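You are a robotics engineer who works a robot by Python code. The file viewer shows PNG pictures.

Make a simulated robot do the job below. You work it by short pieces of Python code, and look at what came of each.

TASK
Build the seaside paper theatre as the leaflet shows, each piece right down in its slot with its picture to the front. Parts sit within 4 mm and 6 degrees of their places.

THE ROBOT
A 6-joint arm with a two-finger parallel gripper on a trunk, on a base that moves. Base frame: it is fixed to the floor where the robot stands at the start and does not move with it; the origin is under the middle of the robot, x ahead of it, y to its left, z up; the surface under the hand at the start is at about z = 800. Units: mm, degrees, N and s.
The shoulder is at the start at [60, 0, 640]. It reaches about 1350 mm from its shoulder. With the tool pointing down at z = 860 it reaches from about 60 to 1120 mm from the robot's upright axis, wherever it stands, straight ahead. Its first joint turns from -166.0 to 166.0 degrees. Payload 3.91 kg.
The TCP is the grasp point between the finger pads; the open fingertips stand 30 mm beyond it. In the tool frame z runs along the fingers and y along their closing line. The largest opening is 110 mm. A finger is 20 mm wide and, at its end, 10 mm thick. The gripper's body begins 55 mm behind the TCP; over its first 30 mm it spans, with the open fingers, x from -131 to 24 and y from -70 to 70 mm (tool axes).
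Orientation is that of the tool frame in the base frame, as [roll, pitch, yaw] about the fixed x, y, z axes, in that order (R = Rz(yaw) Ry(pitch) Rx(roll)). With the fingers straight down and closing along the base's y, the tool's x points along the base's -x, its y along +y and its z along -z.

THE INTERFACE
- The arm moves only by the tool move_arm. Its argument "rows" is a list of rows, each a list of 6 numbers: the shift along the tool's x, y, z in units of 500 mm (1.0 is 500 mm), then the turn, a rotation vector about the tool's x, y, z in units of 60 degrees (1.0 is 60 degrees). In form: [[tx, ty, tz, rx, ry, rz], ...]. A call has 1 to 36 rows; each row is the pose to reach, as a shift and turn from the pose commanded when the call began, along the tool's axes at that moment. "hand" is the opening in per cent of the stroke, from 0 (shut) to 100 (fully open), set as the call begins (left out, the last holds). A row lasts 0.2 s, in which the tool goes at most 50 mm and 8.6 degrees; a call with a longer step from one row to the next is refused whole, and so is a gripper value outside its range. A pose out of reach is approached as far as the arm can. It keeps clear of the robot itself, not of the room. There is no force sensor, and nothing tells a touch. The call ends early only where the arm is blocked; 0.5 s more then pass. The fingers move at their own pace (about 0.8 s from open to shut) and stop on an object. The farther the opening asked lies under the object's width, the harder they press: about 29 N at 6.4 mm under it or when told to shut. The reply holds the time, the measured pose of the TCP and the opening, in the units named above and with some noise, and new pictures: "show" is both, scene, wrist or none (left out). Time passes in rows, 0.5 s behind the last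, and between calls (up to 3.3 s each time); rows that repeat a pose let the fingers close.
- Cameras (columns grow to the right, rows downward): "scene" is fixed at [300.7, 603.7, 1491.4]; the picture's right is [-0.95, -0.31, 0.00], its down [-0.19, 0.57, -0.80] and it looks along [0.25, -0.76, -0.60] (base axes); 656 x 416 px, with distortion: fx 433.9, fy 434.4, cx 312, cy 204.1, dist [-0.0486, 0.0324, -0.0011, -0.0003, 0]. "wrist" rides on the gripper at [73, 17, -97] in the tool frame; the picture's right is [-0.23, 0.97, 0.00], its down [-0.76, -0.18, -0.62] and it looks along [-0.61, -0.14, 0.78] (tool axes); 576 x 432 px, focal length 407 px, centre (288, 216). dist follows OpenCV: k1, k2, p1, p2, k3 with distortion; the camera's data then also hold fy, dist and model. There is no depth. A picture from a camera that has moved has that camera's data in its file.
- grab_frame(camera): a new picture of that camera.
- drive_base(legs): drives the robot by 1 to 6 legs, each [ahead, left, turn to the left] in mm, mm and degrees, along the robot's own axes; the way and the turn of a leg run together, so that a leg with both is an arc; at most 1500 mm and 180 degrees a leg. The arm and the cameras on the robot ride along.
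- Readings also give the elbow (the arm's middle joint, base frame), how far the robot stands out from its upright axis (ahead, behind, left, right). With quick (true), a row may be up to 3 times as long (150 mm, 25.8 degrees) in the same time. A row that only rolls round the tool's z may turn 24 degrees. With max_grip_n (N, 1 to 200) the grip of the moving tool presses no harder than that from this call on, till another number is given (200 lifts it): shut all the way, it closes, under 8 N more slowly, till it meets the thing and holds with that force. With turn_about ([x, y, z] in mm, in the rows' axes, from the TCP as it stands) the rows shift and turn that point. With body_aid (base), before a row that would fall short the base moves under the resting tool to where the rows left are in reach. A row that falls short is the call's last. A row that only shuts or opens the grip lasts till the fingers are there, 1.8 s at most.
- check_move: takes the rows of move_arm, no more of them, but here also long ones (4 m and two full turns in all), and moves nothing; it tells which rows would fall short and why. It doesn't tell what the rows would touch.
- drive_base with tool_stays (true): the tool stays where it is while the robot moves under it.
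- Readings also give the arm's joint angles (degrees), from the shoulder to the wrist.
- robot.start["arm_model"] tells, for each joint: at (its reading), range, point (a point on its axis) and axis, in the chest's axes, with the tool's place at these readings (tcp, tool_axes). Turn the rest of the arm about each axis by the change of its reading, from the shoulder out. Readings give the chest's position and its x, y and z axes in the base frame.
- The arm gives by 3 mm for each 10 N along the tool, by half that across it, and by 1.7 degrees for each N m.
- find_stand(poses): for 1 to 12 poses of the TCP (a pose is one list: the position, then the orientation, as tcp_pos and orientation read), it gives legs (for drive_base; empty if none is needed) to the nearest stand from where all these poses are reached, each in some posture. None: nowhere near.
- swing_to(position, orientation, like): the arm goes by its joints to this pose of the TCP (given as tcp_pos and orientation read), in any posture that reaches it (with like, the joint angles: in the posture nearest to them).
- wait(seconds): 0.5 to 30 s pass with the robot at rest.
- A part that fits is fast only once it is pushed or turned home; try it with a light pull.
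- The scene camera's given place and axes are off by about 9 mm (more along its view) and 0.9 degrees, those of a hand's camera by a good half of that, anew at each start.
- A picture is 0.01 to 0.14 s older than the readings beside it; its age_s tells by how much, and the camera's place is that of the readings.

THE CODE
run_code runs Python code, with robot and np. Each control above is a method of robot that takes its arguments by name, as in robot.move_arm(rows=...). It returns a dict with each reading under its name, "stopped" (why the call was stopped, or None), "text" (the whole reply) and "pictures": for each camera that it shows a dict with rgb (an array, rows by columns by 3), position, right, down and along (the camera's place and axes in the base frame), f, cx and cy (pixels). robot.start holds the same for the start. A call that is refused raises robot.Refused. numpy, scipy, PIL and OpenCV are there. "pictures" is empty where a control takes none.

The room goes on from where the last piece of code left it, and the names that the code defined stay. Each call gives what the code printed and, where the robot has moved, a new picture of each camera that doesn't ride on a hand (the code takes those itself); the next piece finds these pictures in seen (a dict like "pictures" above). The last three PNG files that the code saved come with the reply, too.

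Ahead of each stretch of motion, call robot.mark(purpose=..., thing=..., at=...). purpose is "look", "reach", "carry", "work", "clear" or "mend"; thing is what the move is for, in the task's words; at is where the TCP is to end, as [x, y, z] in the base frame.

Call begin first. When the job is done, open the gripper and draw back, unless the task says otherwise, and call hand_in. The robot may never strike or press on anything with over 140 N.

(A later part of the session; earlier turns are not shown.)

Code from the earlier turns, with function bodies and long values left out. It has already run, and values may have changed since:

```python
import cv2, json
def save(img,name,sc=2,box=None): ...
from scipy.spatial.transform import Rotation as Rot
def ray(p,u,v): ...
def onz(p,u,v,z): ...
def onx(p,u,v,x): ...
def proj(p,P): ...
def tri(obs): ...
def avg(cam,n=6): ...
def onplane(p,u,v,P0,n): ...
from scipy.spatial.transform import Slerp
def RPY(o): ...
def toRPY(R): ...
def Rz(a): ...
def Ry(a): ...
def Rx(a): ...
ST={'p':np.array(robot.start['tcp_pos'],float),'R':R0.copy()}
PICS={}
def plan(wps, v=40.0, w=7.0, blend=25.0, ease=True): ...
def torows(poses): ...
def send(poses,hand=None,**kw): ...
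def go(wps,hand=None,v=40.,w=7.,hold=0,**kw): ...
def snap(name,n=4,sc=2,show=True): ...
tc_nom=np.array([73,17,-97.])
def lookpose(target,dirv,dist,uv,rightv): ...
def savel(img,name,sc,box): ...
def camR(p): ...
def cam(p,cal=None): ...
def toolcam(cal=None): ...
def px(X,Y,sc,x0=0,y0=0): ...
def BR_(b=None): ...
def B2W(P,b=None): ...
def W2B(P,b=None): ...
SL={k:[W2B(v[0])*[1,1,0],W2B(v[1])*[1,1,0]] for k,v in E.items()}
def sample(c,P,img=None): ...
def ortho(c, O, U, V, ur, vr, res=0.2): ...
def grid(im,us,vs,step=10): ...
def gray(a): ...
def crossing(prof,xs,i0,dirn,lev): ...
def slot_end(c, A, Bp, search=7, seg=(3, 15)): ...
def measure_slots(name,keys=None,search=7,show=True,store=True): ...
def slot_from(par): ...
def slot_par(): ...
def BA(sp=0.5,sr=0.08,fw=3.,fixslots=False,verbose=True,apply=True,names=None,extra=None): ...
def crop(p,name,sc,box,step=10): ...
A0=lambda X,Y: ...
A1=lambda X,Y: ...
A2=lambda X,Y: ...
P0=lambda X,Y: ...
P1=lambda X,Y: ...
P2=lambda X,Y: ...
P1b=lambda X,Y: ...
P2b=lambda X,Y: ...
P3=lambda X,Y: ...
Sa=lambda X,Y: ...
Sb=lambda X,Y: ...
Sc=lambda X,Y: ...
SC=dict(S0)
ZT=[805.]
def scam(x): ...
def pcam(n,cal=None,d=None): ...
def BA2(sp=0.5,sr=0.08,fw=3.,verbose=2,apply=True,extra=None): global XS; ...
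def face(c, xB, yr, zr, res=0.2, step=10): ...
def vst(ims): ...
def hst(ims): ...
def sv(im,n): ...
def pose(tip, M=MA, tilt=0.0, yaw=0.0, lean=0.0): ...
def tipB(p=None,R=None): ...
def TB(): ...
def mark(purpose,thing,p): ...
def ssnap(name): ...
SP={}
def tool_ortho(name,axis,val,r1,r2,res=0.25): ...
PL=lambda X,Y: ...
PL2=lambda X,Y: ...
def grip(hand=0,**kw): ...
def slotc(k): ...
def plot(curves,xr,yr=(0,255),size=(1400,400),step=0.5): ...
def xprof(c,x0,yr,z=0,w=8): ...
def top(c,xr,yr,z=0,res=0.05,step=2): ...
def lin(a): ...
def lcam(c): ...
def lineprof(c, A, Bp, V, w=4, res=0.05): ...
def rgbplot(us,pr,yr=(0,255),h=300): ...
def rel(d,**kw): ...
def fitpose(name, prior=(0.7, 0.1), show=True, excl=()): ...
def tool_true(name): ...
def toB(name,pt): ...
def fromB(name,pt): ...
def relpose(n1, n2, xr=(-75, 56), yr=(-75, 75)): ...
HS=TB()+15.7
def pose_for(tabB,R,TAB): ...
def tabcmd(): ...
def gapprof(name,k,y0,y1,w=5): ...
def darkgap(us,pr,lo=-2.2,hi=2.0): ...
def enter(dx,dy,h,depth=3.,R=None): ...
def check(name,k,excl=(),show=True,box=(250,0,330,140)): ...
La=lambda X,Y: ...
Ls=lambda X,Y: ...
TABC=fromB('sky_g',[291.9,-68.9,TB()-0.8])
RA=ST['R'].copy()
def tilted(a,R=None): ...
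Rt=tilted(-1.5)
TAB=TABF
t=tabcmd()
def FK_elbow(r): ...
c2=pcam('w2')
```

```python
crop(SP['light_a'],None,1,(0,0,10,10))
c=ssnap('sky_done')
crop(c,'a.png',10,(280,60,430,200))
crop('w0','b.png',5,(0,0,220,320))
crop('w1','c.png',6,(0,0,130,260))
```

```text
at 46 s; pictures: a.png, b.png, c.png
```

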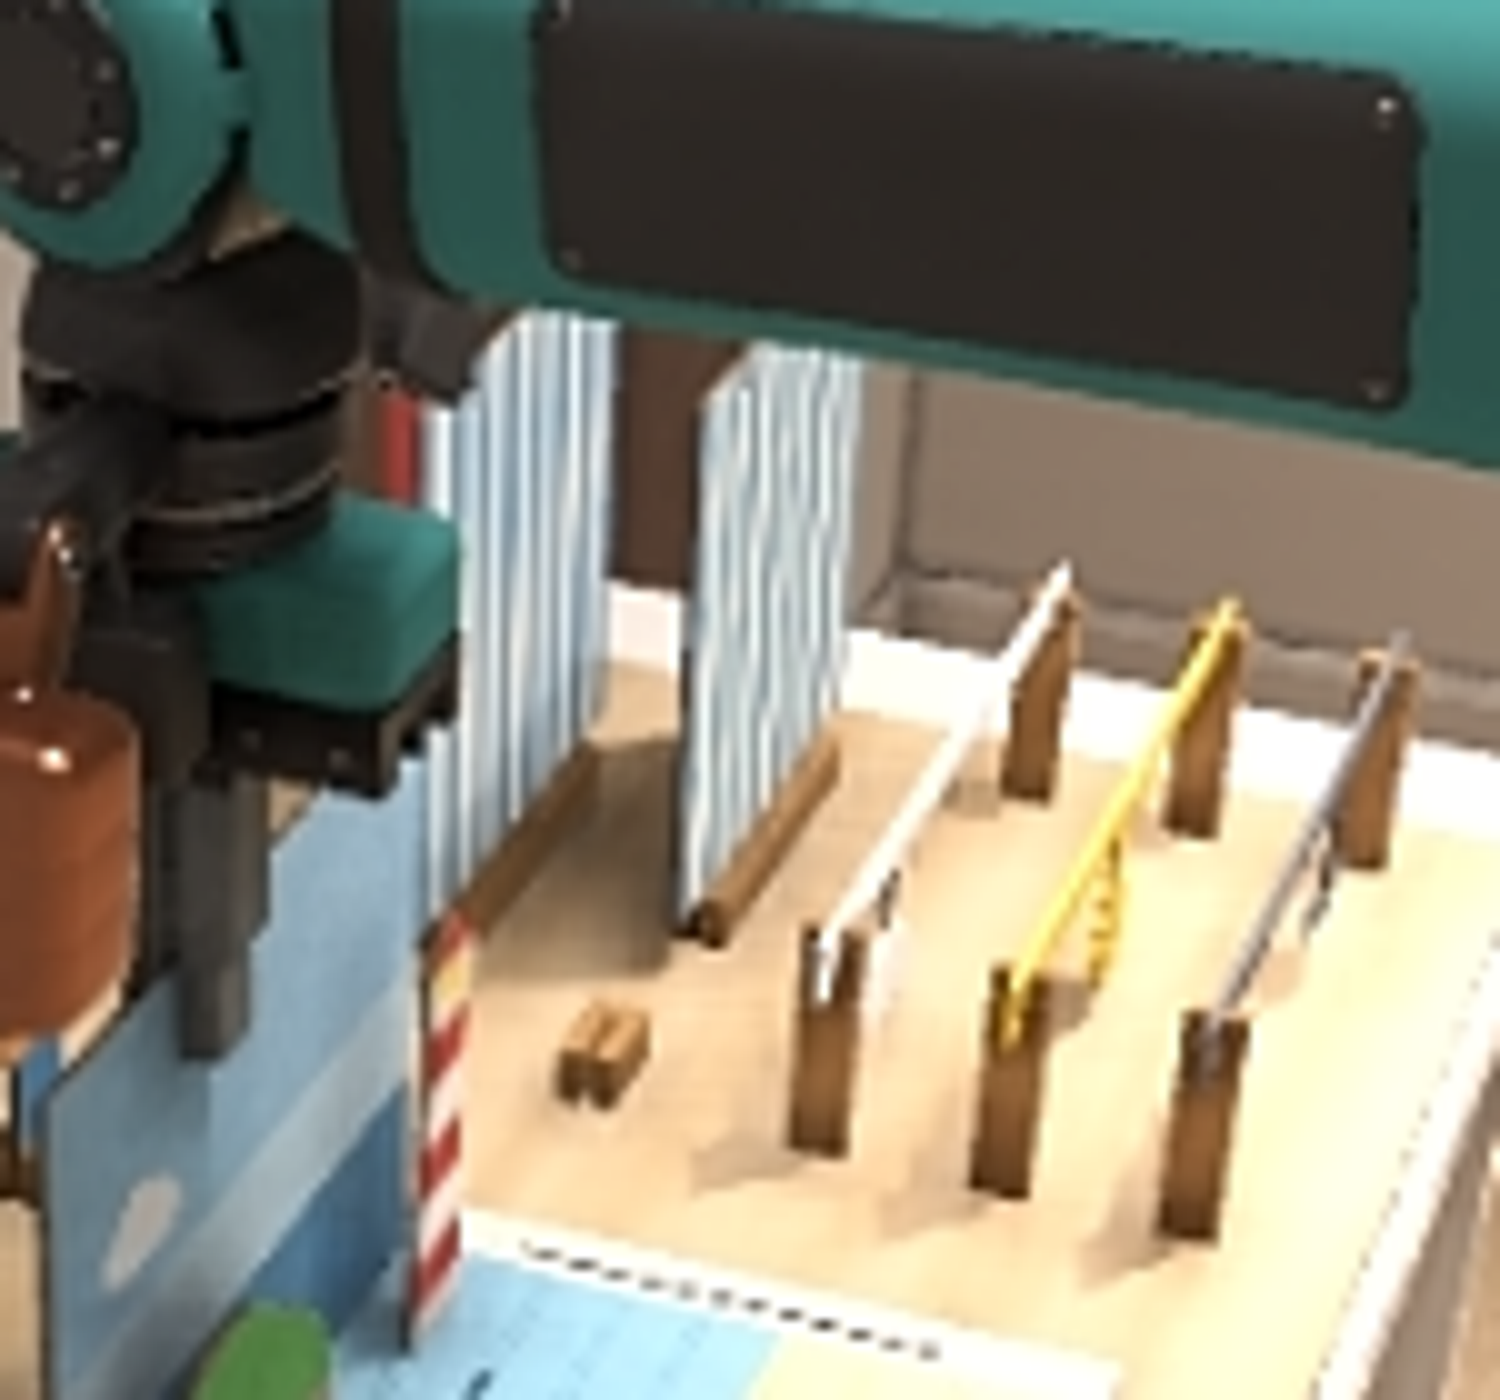

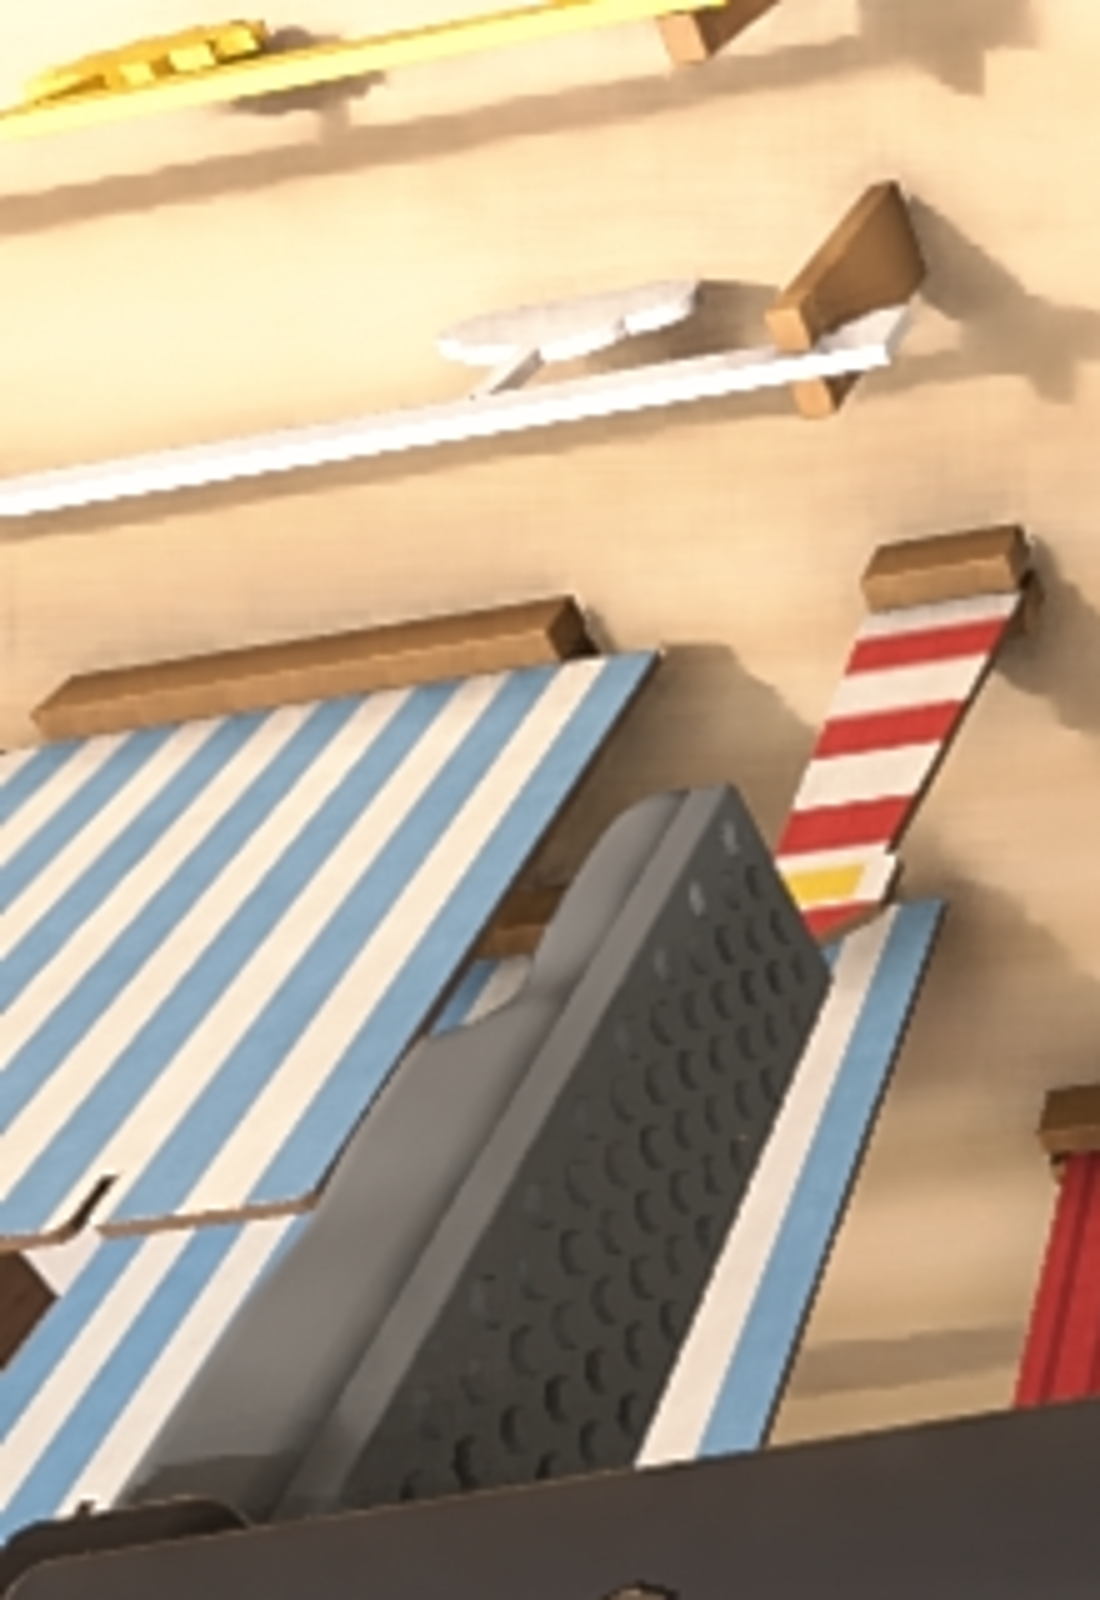

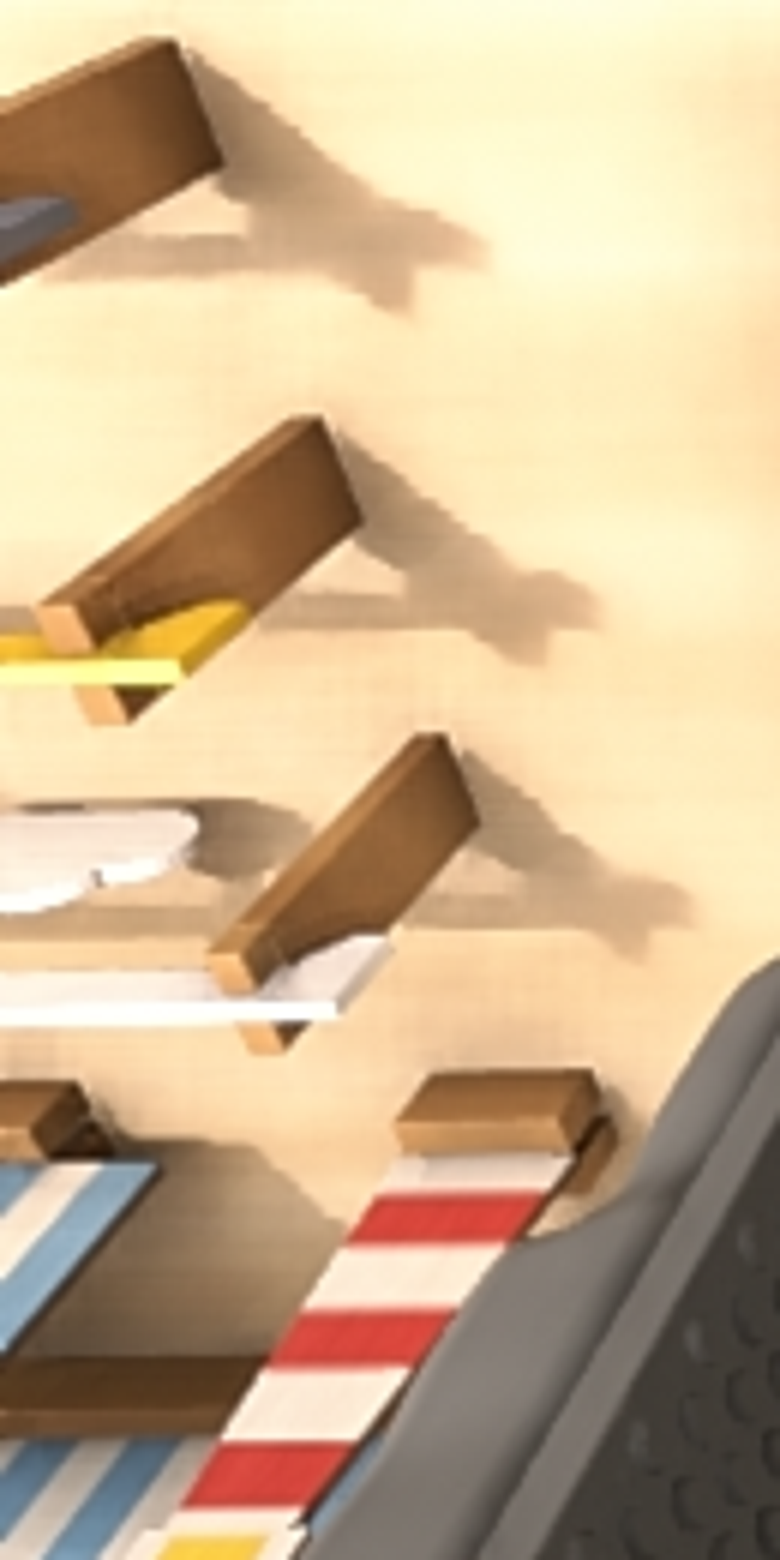

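```python
c0,c1,ca_=pcam('w0'),pcam('w1'),pcam('light_a')
Q0=lambda X,Y:(c0,*px(X,Y,5,0,0)); Q1=lambda X,Y:(c1,*px(X,Y,6,0,0)); Qa=lambda X,Y:(ca_,*px(X,Y,2.5)); Qs=lambda X,Y:(SC,*px(X,Y,10,280,60))
def T(n,*ob): X,e=tri(list(ob)); print(n,W2B(X),np.round(e,1))
def Z(n,ob,z=None): print(n,W2B(onz(*ob,ZT[0] if z is None else z)))
T('cloud bar end top',Q0(888,355),Q1(337,1011),Qa(1063,218))
T('cloud hook bottom',Q0(912,303),Q1(390,937))
T('cloud post top',Q0(768,315),Q1(210,956),Qa(1098,128))
T('sun bar end top',Q1(180,672),Qa(1325,160))
Z('cloud post foot',Q1(446,733)); Z('cloud post foot',Q1(481,823)); Z('sun post foot',Q1(322,418)); Z('gull post foot',Q1(176,39))
Z('far cloud post',Qs(1050,803)); Z('near cloud post',Qs(847,1158));Z('far sun post',Qs(1218,840)); Z('far gull post',Qs(1386,872))
Z('wall A stand',Q0(570,595)); Z('wall A stand',Q0(75,677)); Z('wall B stand',Q1(200,1358))
T('wallA corner',Q0(658,650),Q1(158,1162)); T('wall B corner',Q0(943,901),Qa(452,76))
Z('arch stand',(c0,*px(500,751,6,150,90))); Z('arch stand',(c0,*px(355,770,6,150,90))); Z('arch far stand',(SC,*px(1095,465,10,210,85)))
sv(hst([face(c0,71,(-290,-470),(200,0),0.25),face(ca_,150,(-290,-400),(200,0),0.25)]),'a.png')
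sv(hst([face(SP['w3'],232,(-200,-500),(230,0),0.4),face(SP['w3'],150,(-280,-480),(230,0),0.4)]),'b.png')
```

```text
cloud bar end top [  10.77 -214.55   54.55] [0.2 0.1 0.3]
cloud hook bottom [   8.46 -213.35   36.78] [0. 0.]
cloud post top [   2.26 -232.02   52.12] [0.3 0.3 0.1]
sun bar end top [ -44.13 -214.98   54.63] [0.1 0.1]
cloud post foot [   1.78 -226.62  -21.39]
cloud post foot [  19.18 -226.62  -21.39]
sun post foot [ -52.8  -226.87  -21.39]
gull post foot [-107.82 -226.66  -21.39]
far cloud post [   2.61 -457.95  -21.39]
near cloud post [   0.51 -227.44  -21.39]
far sun post [ -54.29 -456.68  -21.39]
far gull post [-109.19 -458.72  -21.39]
wall A stand [  71.71 -325.44  -21.39]
wall A stand [  72.16 -443.66  -21.39]
wall B stand [ 142.29 -330.37  -21.39]
wallA corner [  80.16 -303.5    -5.01] [0.1 0.1]
wall B corner [ 149.01 -262.74   -1.87] [0.3 0.3]
arch stand [ 222.21 -230.89  -21.39]
arch stand [ 222.29 -263.15  -21.39]
arch far stand [ 223.12 -425.53  -21.39]
at 46 s; pictures: a.png, b.png
```

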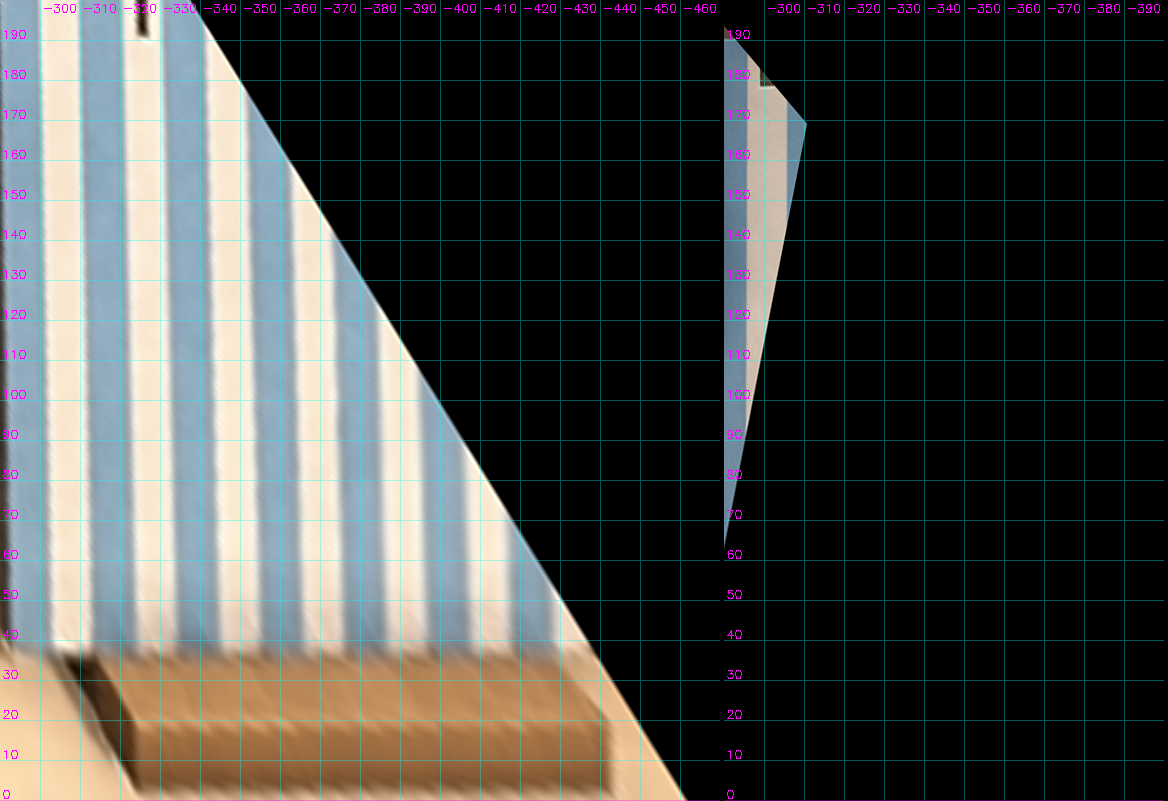

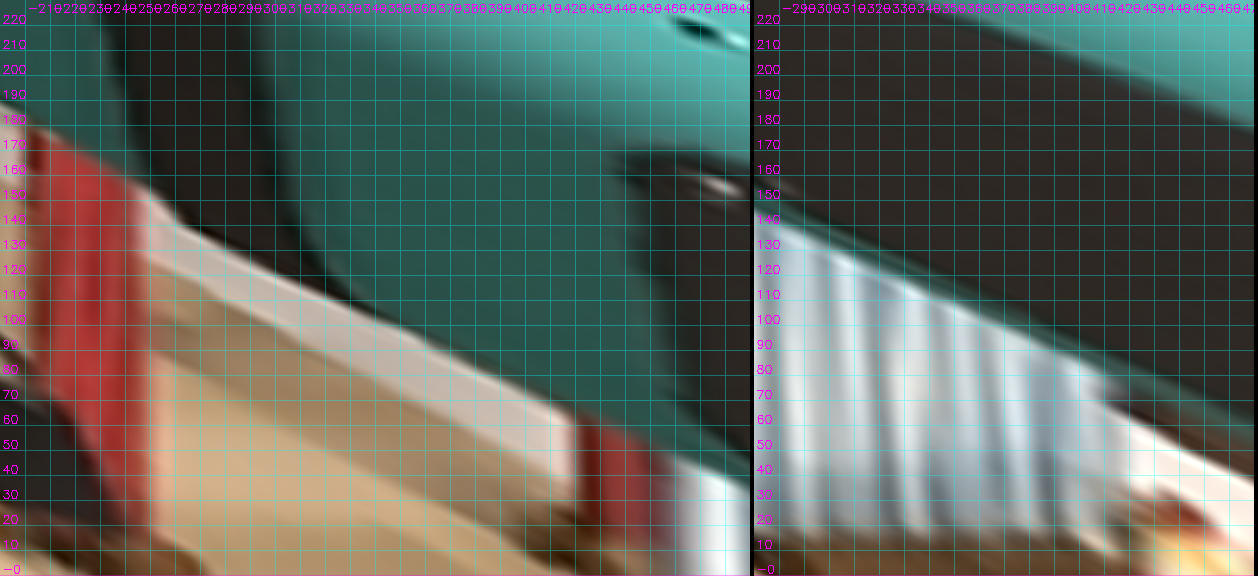

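```python
def rect(w,h,y0=0): return [(y0-w/2,0),(y0+w/2,0),(y0+w/2,h),(y0-w/2,h)]
POLY={'sky':rect(216,172),'light':[(-16.6,0),(16.6,0),(10,100),(13,100),(13,114),(0,126),(-13,114),(-13,100),(-10,100)],
'hill':[(-55,0),(55,0),(55,45),(42,72),(25,86),(10,89),(-8,84),(-22,71),(-42,58),(-54,35)],'waveB':rect(216,51),'waveG':rect(216,38),'dune':rect(216,24),
'whale':[(-18,0),(18,0),(18,32),(32,48),(22,59),(5,62),(-19,54),(-19,69),(-34,72),(-31,44),(-18,34)],
'boat':[(-15,0),(15,0),(15,30),(21,30),(29.5,48),(23,48),(-2,97),(-24,48),(-29.5,48),(-21,30),(-15,30)],
'hutR':[(-18,0),(18,0),(21,37),(0,57),(-21,37)],'parasol':[(-10,0),(10,0),(3,4),(3,44),(30,44),(22,58),(0,65),(-22,58),(-30,44),(-3,44),(-3,4)],
'castle':[(-21,0),(21,0),(21,29),(6,29),(6,39),(-6,39),(-6,29),(-21,29)],'ball':[(-8,0),(8,0),(14,14),(8,27),(-8,27),(-14,14)],
'wall':rect(164,175),'arch':[(-128,0),(-88,0),(-88,150),(88,150),(88,0),(128,0),(128,180),(0,195),(-128,180)],'bar':[(-130,-18),(130,-18),(130,0),(-130,0)]}
POLY['hutY']=POLY['hutR']
def cloud(poly,o,along='y',step=2.5,t=1.5):
    poly=np.array(poly,np.float32); pts=[]
    for i in range(len(poly)):
        a,b=poly[i],poly[(i+1)%len(poly)]; n=int(np.linalg.norm(b-a)/step)+1; pts+=[a+(b-a)*k/n for k in range(n)]
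    for y in np.arange(poly[:,0].min(),poly[:,0].max(),5):
        for z in np.arange(poly[:,1].min(),poly[:,1].max(),5):
            if cv2.pointPolygonTest(poly,(float(y),float(z)),False)>0: pts.append((y,z))
    pts=np.array(pts); out=[]
    for s_ in (-t,t):
        out.append(np.stack([0*pts[:,0]+s_,pts[:,0],pts[:,1]] if along=='y' else [pts[:,0],0*pts[:,0]+s_,pts[:,1]],1)+o)
    return np.vstack(out)
def boxcloud(lo,hi,step=8):
    g=np.stack(np.meshgrid(*[np.linspace(lo[i],hi[i],int((hi[i]-lo[i])/step)+2) for i in range(3)],indexing='ij'),-1).reshape(-1,3)
    return g[(np.isclose(g,lo)|np.isclose(g,hi)).any(1)]
HOME={'boat':(211,-124.7),'waveB':(141,345),'waveG':(81,345),'dune':(21,345),'whale':(-39,270),'hutR':(-39,360),'hutY':(-39,435),'ball':(-98.5,270),'castle':(-98.5,345),'parasol':(-98.5,430),'arch':(231,-345)}
OB={k:cloud(POLY[k],[*v,-4.]) for k,v in HOME.items()}
OB['wallA']=cloud(POLY['wall'],[81,-385,-4]); OB['wallB']=cloud(POLY['wall'],[151,-345,-4])
for k,x in (('cloud',10.6),('sun',-44.2),('gull',-99)):
    OB[k]=cloud(POLY['bar'],[x,-345,54.6]); OB['post'+k]=np.vstack([boxcloud([x-9,y-3,-21],[x+9,y+3,52.5],3) for y in (-229.5,-460.5)])
def placed(k): OB[k]=cloud(POLY[k],slotc(k))
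for k in ('light','hill','sky'): placed(k)
OB['base']=boxcloud([-105,-130,-21],[105,130,0],4); OB['shelf']=boxcloud([-90,499,-21],[400,700,126],6); OB['shelfbox']=boxcloud([60,545,126],[330,750,230],10)
zz,yy=np.meshgrid(np.arange(-21,246,6.),np.arange(71,495,8.)); OB['leaflet']=np.stack([228.7+0.543*(zz+21.4),yy,zz],-1).reshape(-1,3)
xx,yy=np.meshgrid(np.arange(-170,380,6.),np.arange(-520,500,6.)); OB['table']=np.stack([xx,yy,0*xx-21.4],-1).reshape(-1,3)
def parts(op):
    h=op/2; B={'body':([-24,-56,-106],[24,56,-53]),'block':([-42,-25,-112],[-24,25,-72]),'copper':([-132,-36,-124],[-91,36,-53]),'bracket':([-110,-15,-155],[-30,15,-120]),'cam':([60,-1,-137],[100,37,-95]),'camarm':([30,-2,-150],[85,26,-112]),'flange':([-36,-36,-170],[36,36,-106])}
    for s_,n in ((1,'+'),(-1,'-')):
        for nm,z0,z1,t in (('tip',8,31,10),('fing',-33,8,14),('carr',-55,-33,16)):
            B[nm+n]=([-10.5,min(s_*h,s_*(h+t)),z0],[10.5,max(s_*h,s_*(h+t)),z1])
    return B
def sdbox(P,lo,hi):
    c=(np.array(lo)+hi)/2; e=(np.array(hi)-lo)/2; q=abs(P-c)-e; return np.linalg.norm(np.maximum(q,0),axis=1)+np.minimum(q.max(1),0)
def sdcap(P,a,b,r):
    t=np.clip((P-a)@(b-a)/((b-a)@(b-a)),0,1); return np.linalg.norm(P-a-t[:,None]*(b-a),axis=1)-r
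def elbow(wc):
    S=np.array([61,0,639.]); d=wc-S; L=np.linalg.norm(d); u=d/L; a=(596**2-549**2+L*L)/(2*L); n=np.array([0,0,1.])-u*u[2]; n/=np.linalg.norm(n)
    return S+u*a+n*np.sqrt(max(596**2-a*a,0))
from scipy.spatial import cKDTree
def clearance(poses,op,skip=(),held=None,thr=15,sub=3,start=None):
    best={}; seq=[start or (ST['p'],ST['R'])]+list(poses); PP=[]
    for i in range(1,len(seq)):
        sl=Slerp([0,1],Rot.from_matrix([seq[i-1][1],seq[i][1]]))
        for f in np.arange(1,sub+1)/sub: PP.append((i,seq[i-1][0]*(1-f)+seq[i][0]*f,sl(f).as_matrix()))
    W={k:B2W(v) for k,v in OB.items() if k not in skip}; B=parts(op)
    for i,p,R in PP:
        wc=p-R[:,2]*205; el=elbow(wc); ax=np.cross(R[:,2],el-wc); ax/=np.linalg.norm(ax)
        for k,P in W.items():
            P=P[np.linalg.norm(P-(p-R[:,2]*60),axis=1)<380]
            if not len(P): continue
            Q=(P-p)@R; ds={n:sdbox(Q,*b).min() for n,b in B.items()}
            ds['wrist']=sdcap(P,wc-ax*25,wc+ax*25,46).min(); ds['forearm']=sdcap(P,wc+(el-wc)*0.06,el,50).min()
            if held is not None:
                m=sdbox(Q,held.min(0)-thr,held.max(0)+thr)<0
                if m.any(): ds['held']=cKDTree(held).query(Q[m])[0].min()
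            for n,d in ds.items():
                if d<thr and d<best.get((k,n),(1e9,))[0]: best[(k,n)]=(d,i)
    out=sorted(best.items(),key=lambda x:x[1][0]); print('  clear:',', '.join('%s/%s %.0f@%d'%(k[0],k[1],v[0],v[1]) for k,v in out[:12]) or 'all > %d'%thr,' rows',len(poses))
    return out[0][1][0] if out else thr
def heldcloud(k,p,R,tabw=None):
    P=OB[k]
    if tabw: P=np.vstack([P,cloud([(-tabw/2,-17.5),(tabw/2,-17.5),(tabw/2,0),(-tabw/2,0)],[*HOME[k],-4.])])
    return (B2W(P)-p)@R
for th_,yt in ((30,-94),(33,-92),(27,-96)):
    print(th_,yt); a=pose([141,345+yt,15],tilt=th_); b=pose([141,345+yt,120],tilt=th_); clearance([a],16,skip=('waveB',),start=b,sub=12,thr=25)
    a=pose([48.5,yt,19],tilt=th_); b=pose([50,yt,45],tilt=th_); clearance([a],9,skip=('waveB',),start=b,sub=6,thr=20)
```

```text
30 -94
  clear: sky/wrist 8@1, sky/cam 10@1, sky/forearm 16@1, sky/flange 16@1, sky/camarm 21@1  rows 1
  clear: light/tip- 5@1, sky/copper 5@1, sky/body 7@1, light/fing- 9@1, base/tip+ 13@1, base/tip- 13@1, sky/block 16@1, light/copper 19@1  rows 1
33 -92
  clear: sky/wrist 3@1, sky/forearm 7@1, sky/cam 10@1, sky/flange 12@1, sky/camarm 21@1  rows 1
  clear: light/tip- 5@1, sky/copper 5@1, light/fing- 8@1, sky/body 9@1, base/tip- 13@1, base/tip+ 13@1, cloud/cam 15@1, sky/block 17@1, light/copper 18@1  rows 1
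27 -96
  clear: sky/cam 10@1, sky/wrist 14@1, sky/camarm 21@1, sky/flange 22@1, sky/forearm 24@1  rows 1
  clear: sky/body 4@1, light/tip- 5@1, sky/copper 5@1, light/fing- 9@1, base/tip- 13@1, base/tip+ 13@1, sky/block 16@1, sky/flange 19@1  rows 1
at 46 s; pictures: none, as the robot has not moved
```

```python
g=tipB(); TH=29; WY=-95
wp=[(*pose([g[0],g[1],184]),30),pose([112,110,196],tilt=10),pose([141,345+WY,150],tilt=TH),(*pose([141,345+WY,60],tilt=TH),30)]
ps_=plan(wp); d=clearance(ps_,20,thr=20)
print(robot.check_move(rows=torows(ps_))['text'])
if d>4:
    mark('clear','sky backdrop',pose([g[0],g[1],184])[0])
    grip(18)
    mark('reach','blue wave',pose([141,345+WY,14],tilt=TH)[0])
    send(ps_)
    snap('waveB_a',n=5,sc=2); c=ssnap('waveB_a'); crop(c,'b.png',6,(160,110,360,330))
    c=pcam('waveB_a')
    sv(hst([top(c,(152,126),(265,420),HS,0.12),top(c,(152,126),(230,385),46,0.12)]),'c.png'); print(tipB())
```

```text
clear: sky/tip+ 8@2, sky/fing+ 8@1, sky/tip- 9@1, sky/fing- 9@1, sky/cam 10@11, waveB/tip- 11@12, waveB/tip+ 11@12  rows 12
every row is in reach
t 46.5 cmd [ 609.12 -190.46 1000.56] err [-2.12  1.06  1.14] rot [-0.11, -0.09, 0.06] open 19.4 J [19.1, -2.0, 0.0, 99.4, 0.0, 82.2, -105.5] stop None
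t 49.9 cmd [670.93  11.26 914.91] err [-0.93  1.24  1.59] rot [-0.11, -0.08, -0.08] open 19.4 J [8.1, 2.5, 0.0, 106.3, 29.9, 75.5, -103.2] stop None
[141. 250.  60.]
at 50 s; pictures: scene, waveB_a.png, b.png, c.png
```

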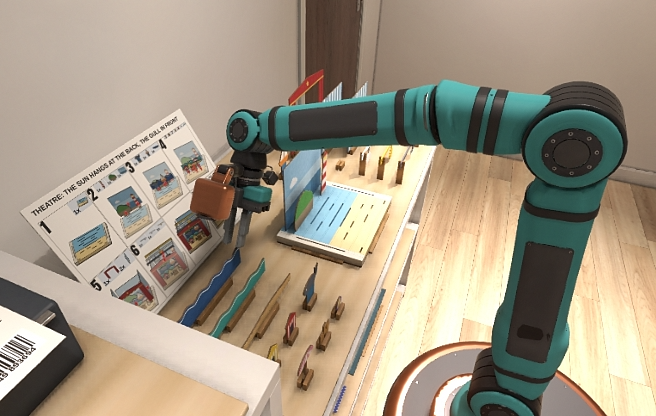

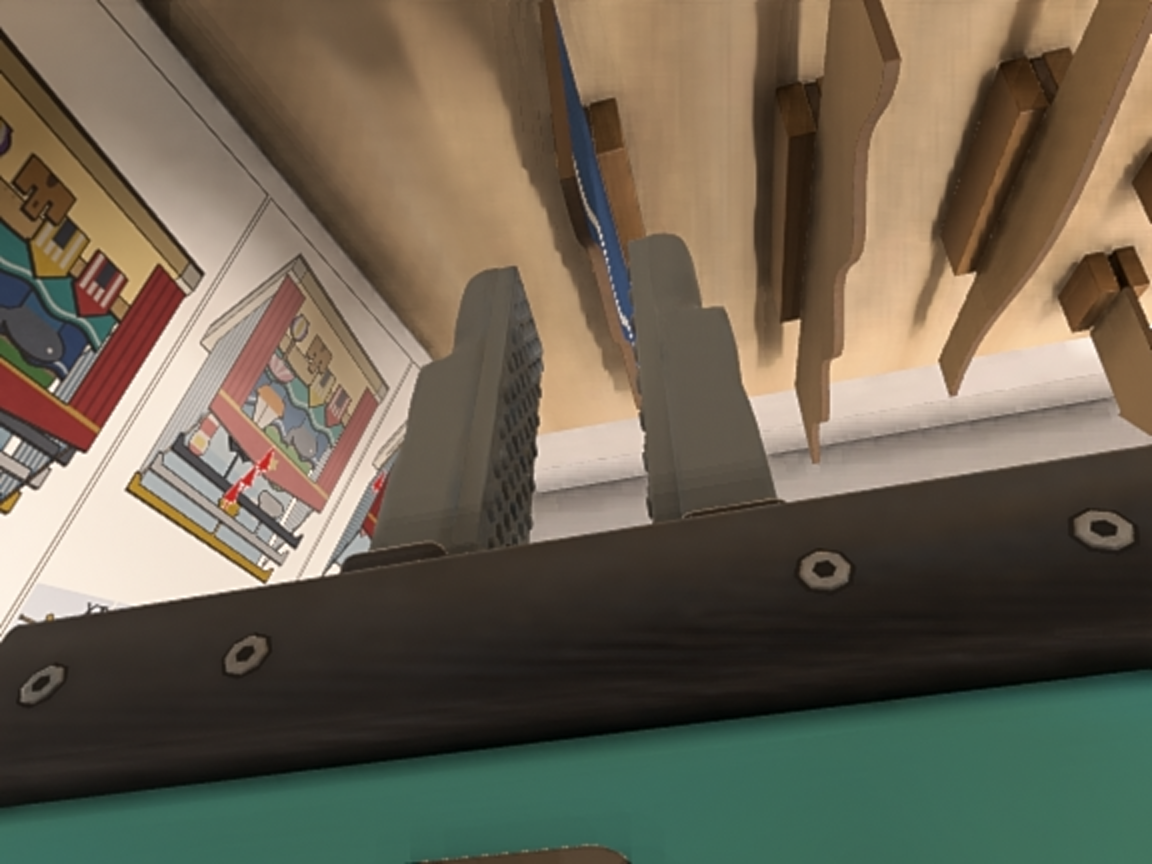

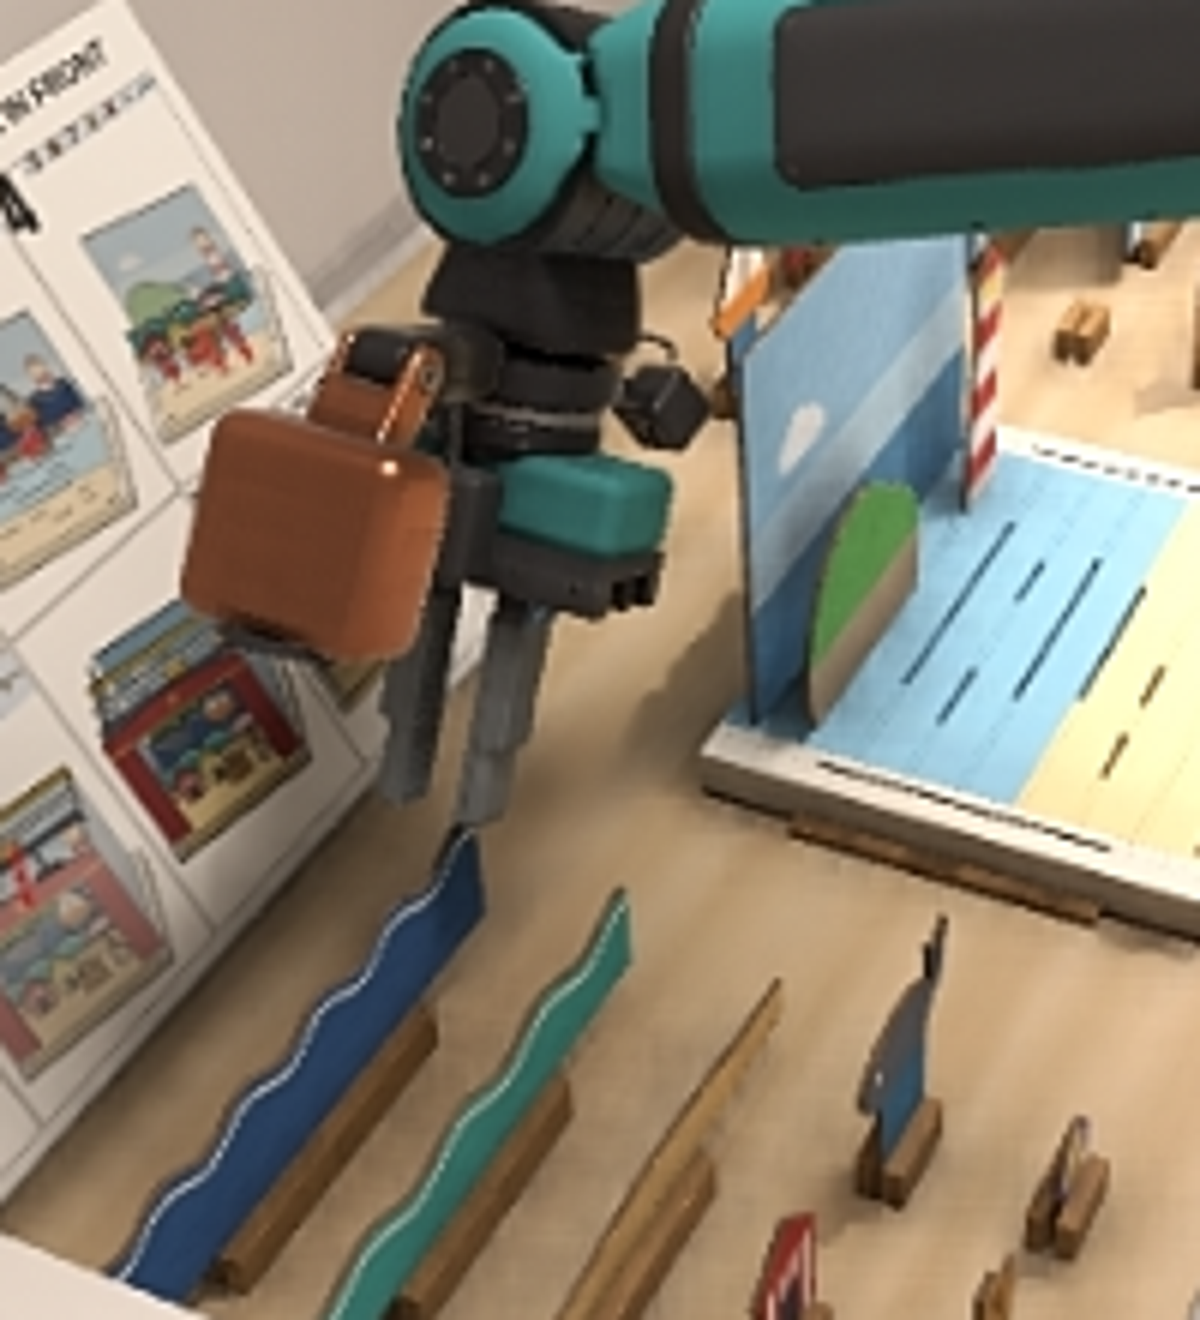

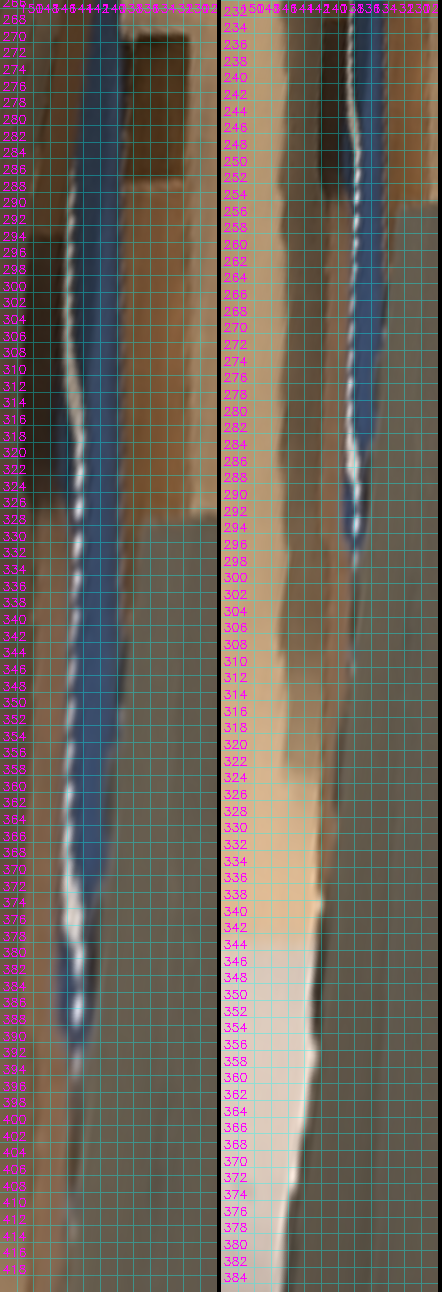

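```python
ps_=plan([pose([141,251,18],tilt=TH)],v=20); clearance(ps_,20,thr=20,skip=('waveB',))
send(ps_); grip(0)
snap('waveB_g',n=6,sc=2); c=ssnap('waveB_g'); crop(c,'b.png',6,(160,110,360,330))
c=pcam('waveB_g')
def side(c,x,yr,zr,res=0.1,step=5):
    im,us,vs=ortho(c,B2W([x,0,0]),BR_()[:,1],[0,0,1.],yr,zr,res); return grid(im,us,vs,step)
sv(hst([top(c,(148,126),(245,305),HS,0.06),top(c,(148,126),(265,325),TB(),0.06),top(c,(95,68),(255,315),HS,0.06)]),'c.png'); print(tipB())
```

```text
clear: sky/cam 10@3, sky/wrist 12@4, sky/flange 19@4  rows 4
t 51.2 cmd [671.    12.26 872.91] err [-1.2   0.84 -0.11] rot [-0.11, -0.08, -0.08] open 19.4 J [8.2, 3.6, 0.0, 109.6, 30.5, 71.7, -105.6] stop None
t 51.8 cmd [671.    12.26 872.91] err [-3.4   0.34  0.59] rot [0.01, 0.09, 0.21] open 1.8 J [8.1, 3.6, 0.0, 109.6, 30.5, 71.9, -105.6] stop None
[141. 251.  18.]
at 52 s; pictures: scene, waveB_g.png, b.png, c.png
```

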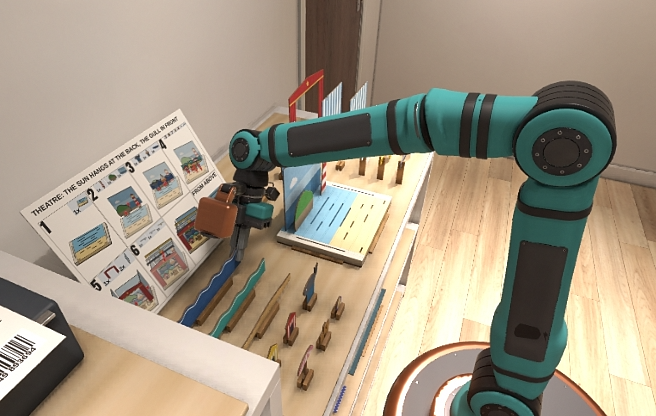

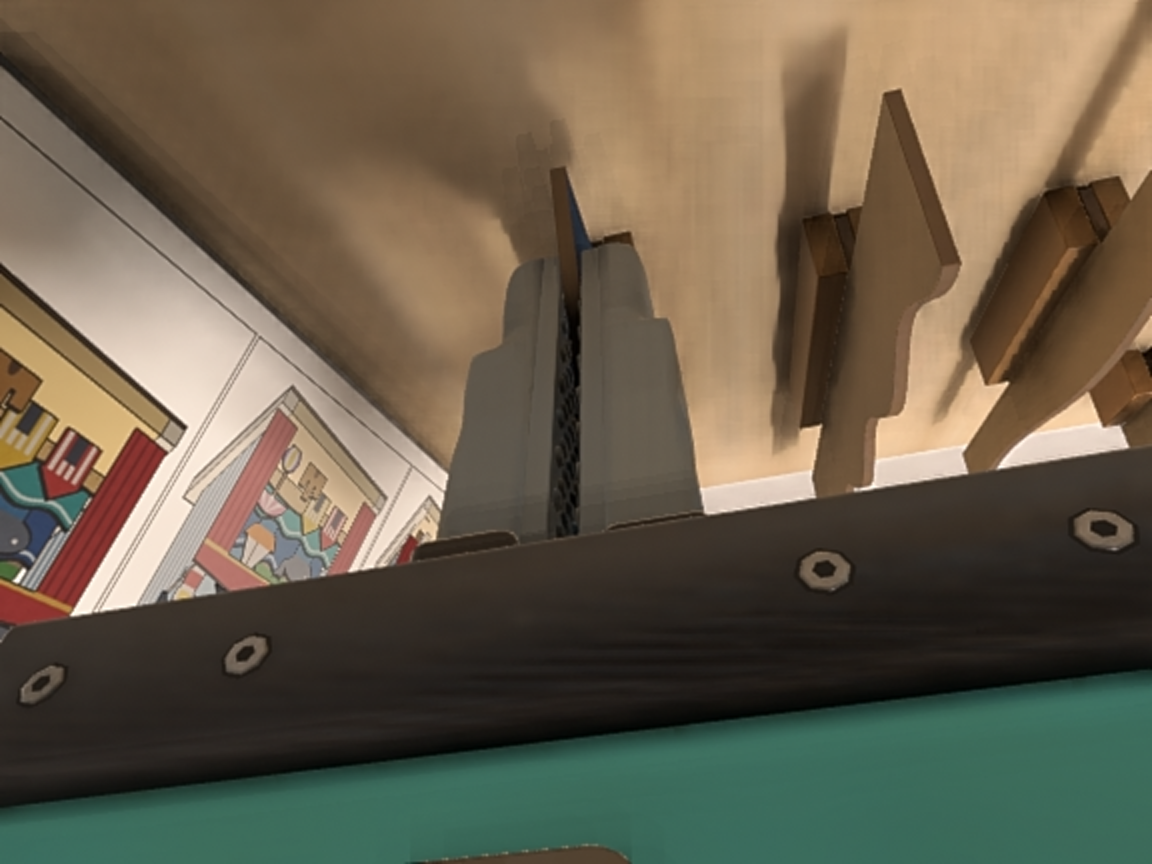

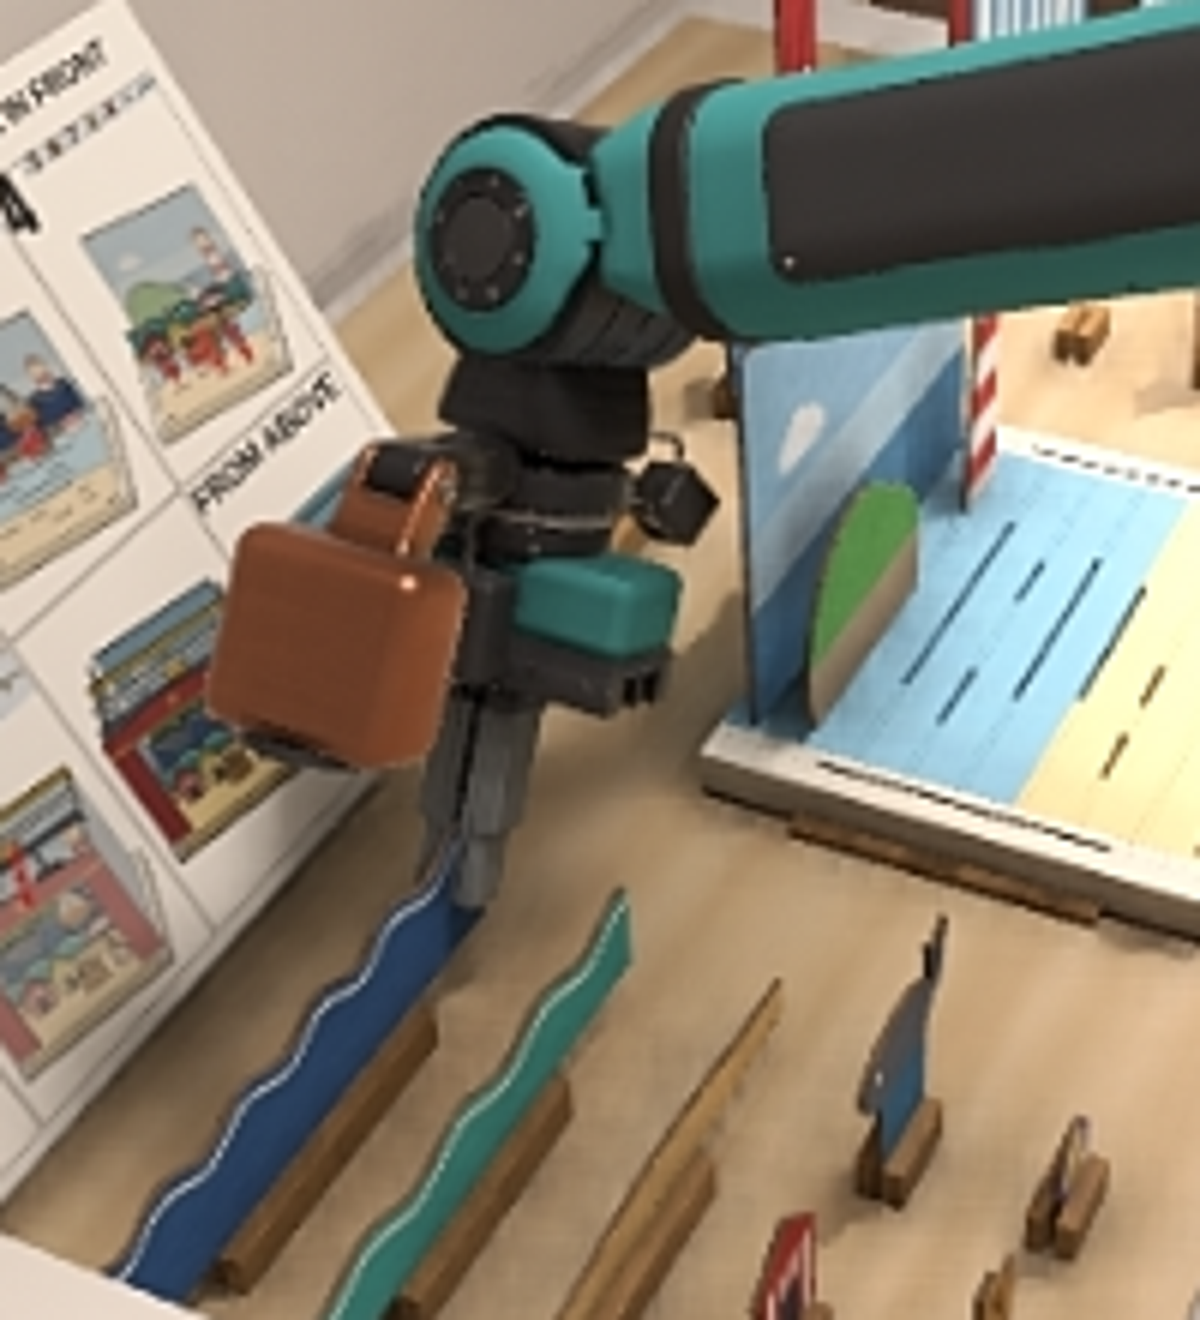

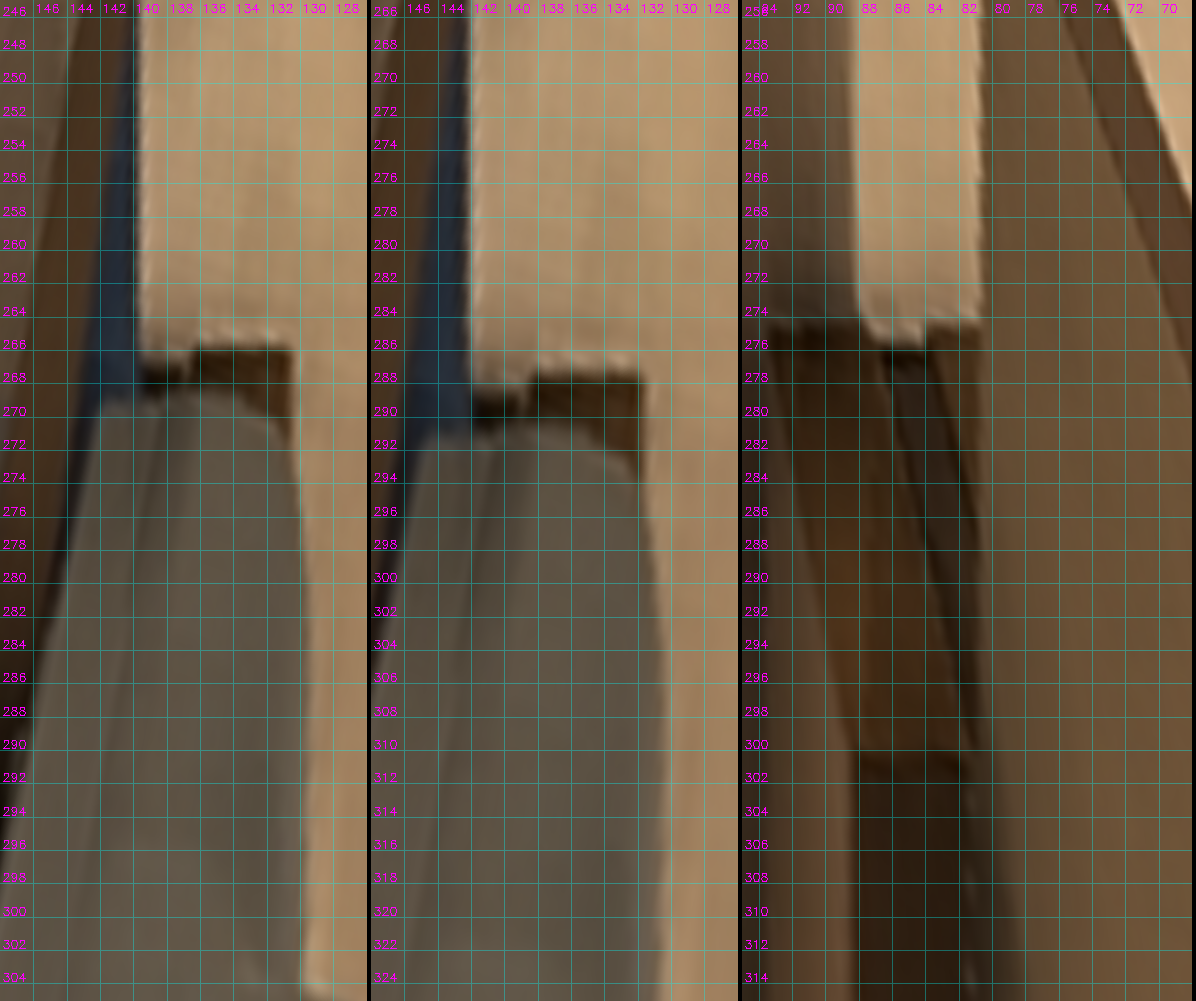

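```python
TABN=fromB('waveB_g',[141,287.5,TB()+0.7]); TABN[1]=0.3; TAB=TABN
RA0=RA.copy(); RW=ST['R'].copy(); TABF=TABN+RW.T@BR_()@np.array([0,119.8,0])
held=heldcloud('waveB',ST['p'],ST['R'],120); s=SL['waveB'][0]; t=tabcmd(); print(t,s)
RW3=tilted(3,RW)
wp=[(*pose_for(t+[0,0,24],RW,TAB),18),pose_for(t+[-6,12,100],RW,TAB),pose_for([70,t[1]+12,88],RW,TAB),pose_for([8,215,72],RW,TAB),pose_for([2,-30,26],RW3,TAB),(*pose_for([14,-58,16],RW3,TAB),30),(*pose_for([42,-58,8],RW3,TAB),20),(*pose_for([s[0]+1.3,s[1]+2.5,3.5],RW3,TAB),7)]
ps_=plan(wp); d=clearance(ps_,3,skip=('waveB',),held=held,thr=16)
print(robot.check_move(rows=torows(ps_))['text'])
```

```text
[140.7  287.5  -20.69] [ 48.54 -60.23   0.  ]
  clear: table/held 2@1, base/held 3@20, sky/copper 5@20, sky/cam 6@4, light/tip- 7@20, light/body 12@14, sky/body 12@20, light/fing- 13@20, sky/wrist 13@1  rows 20
every row is in reach
at 52 s; pictures: scene
```

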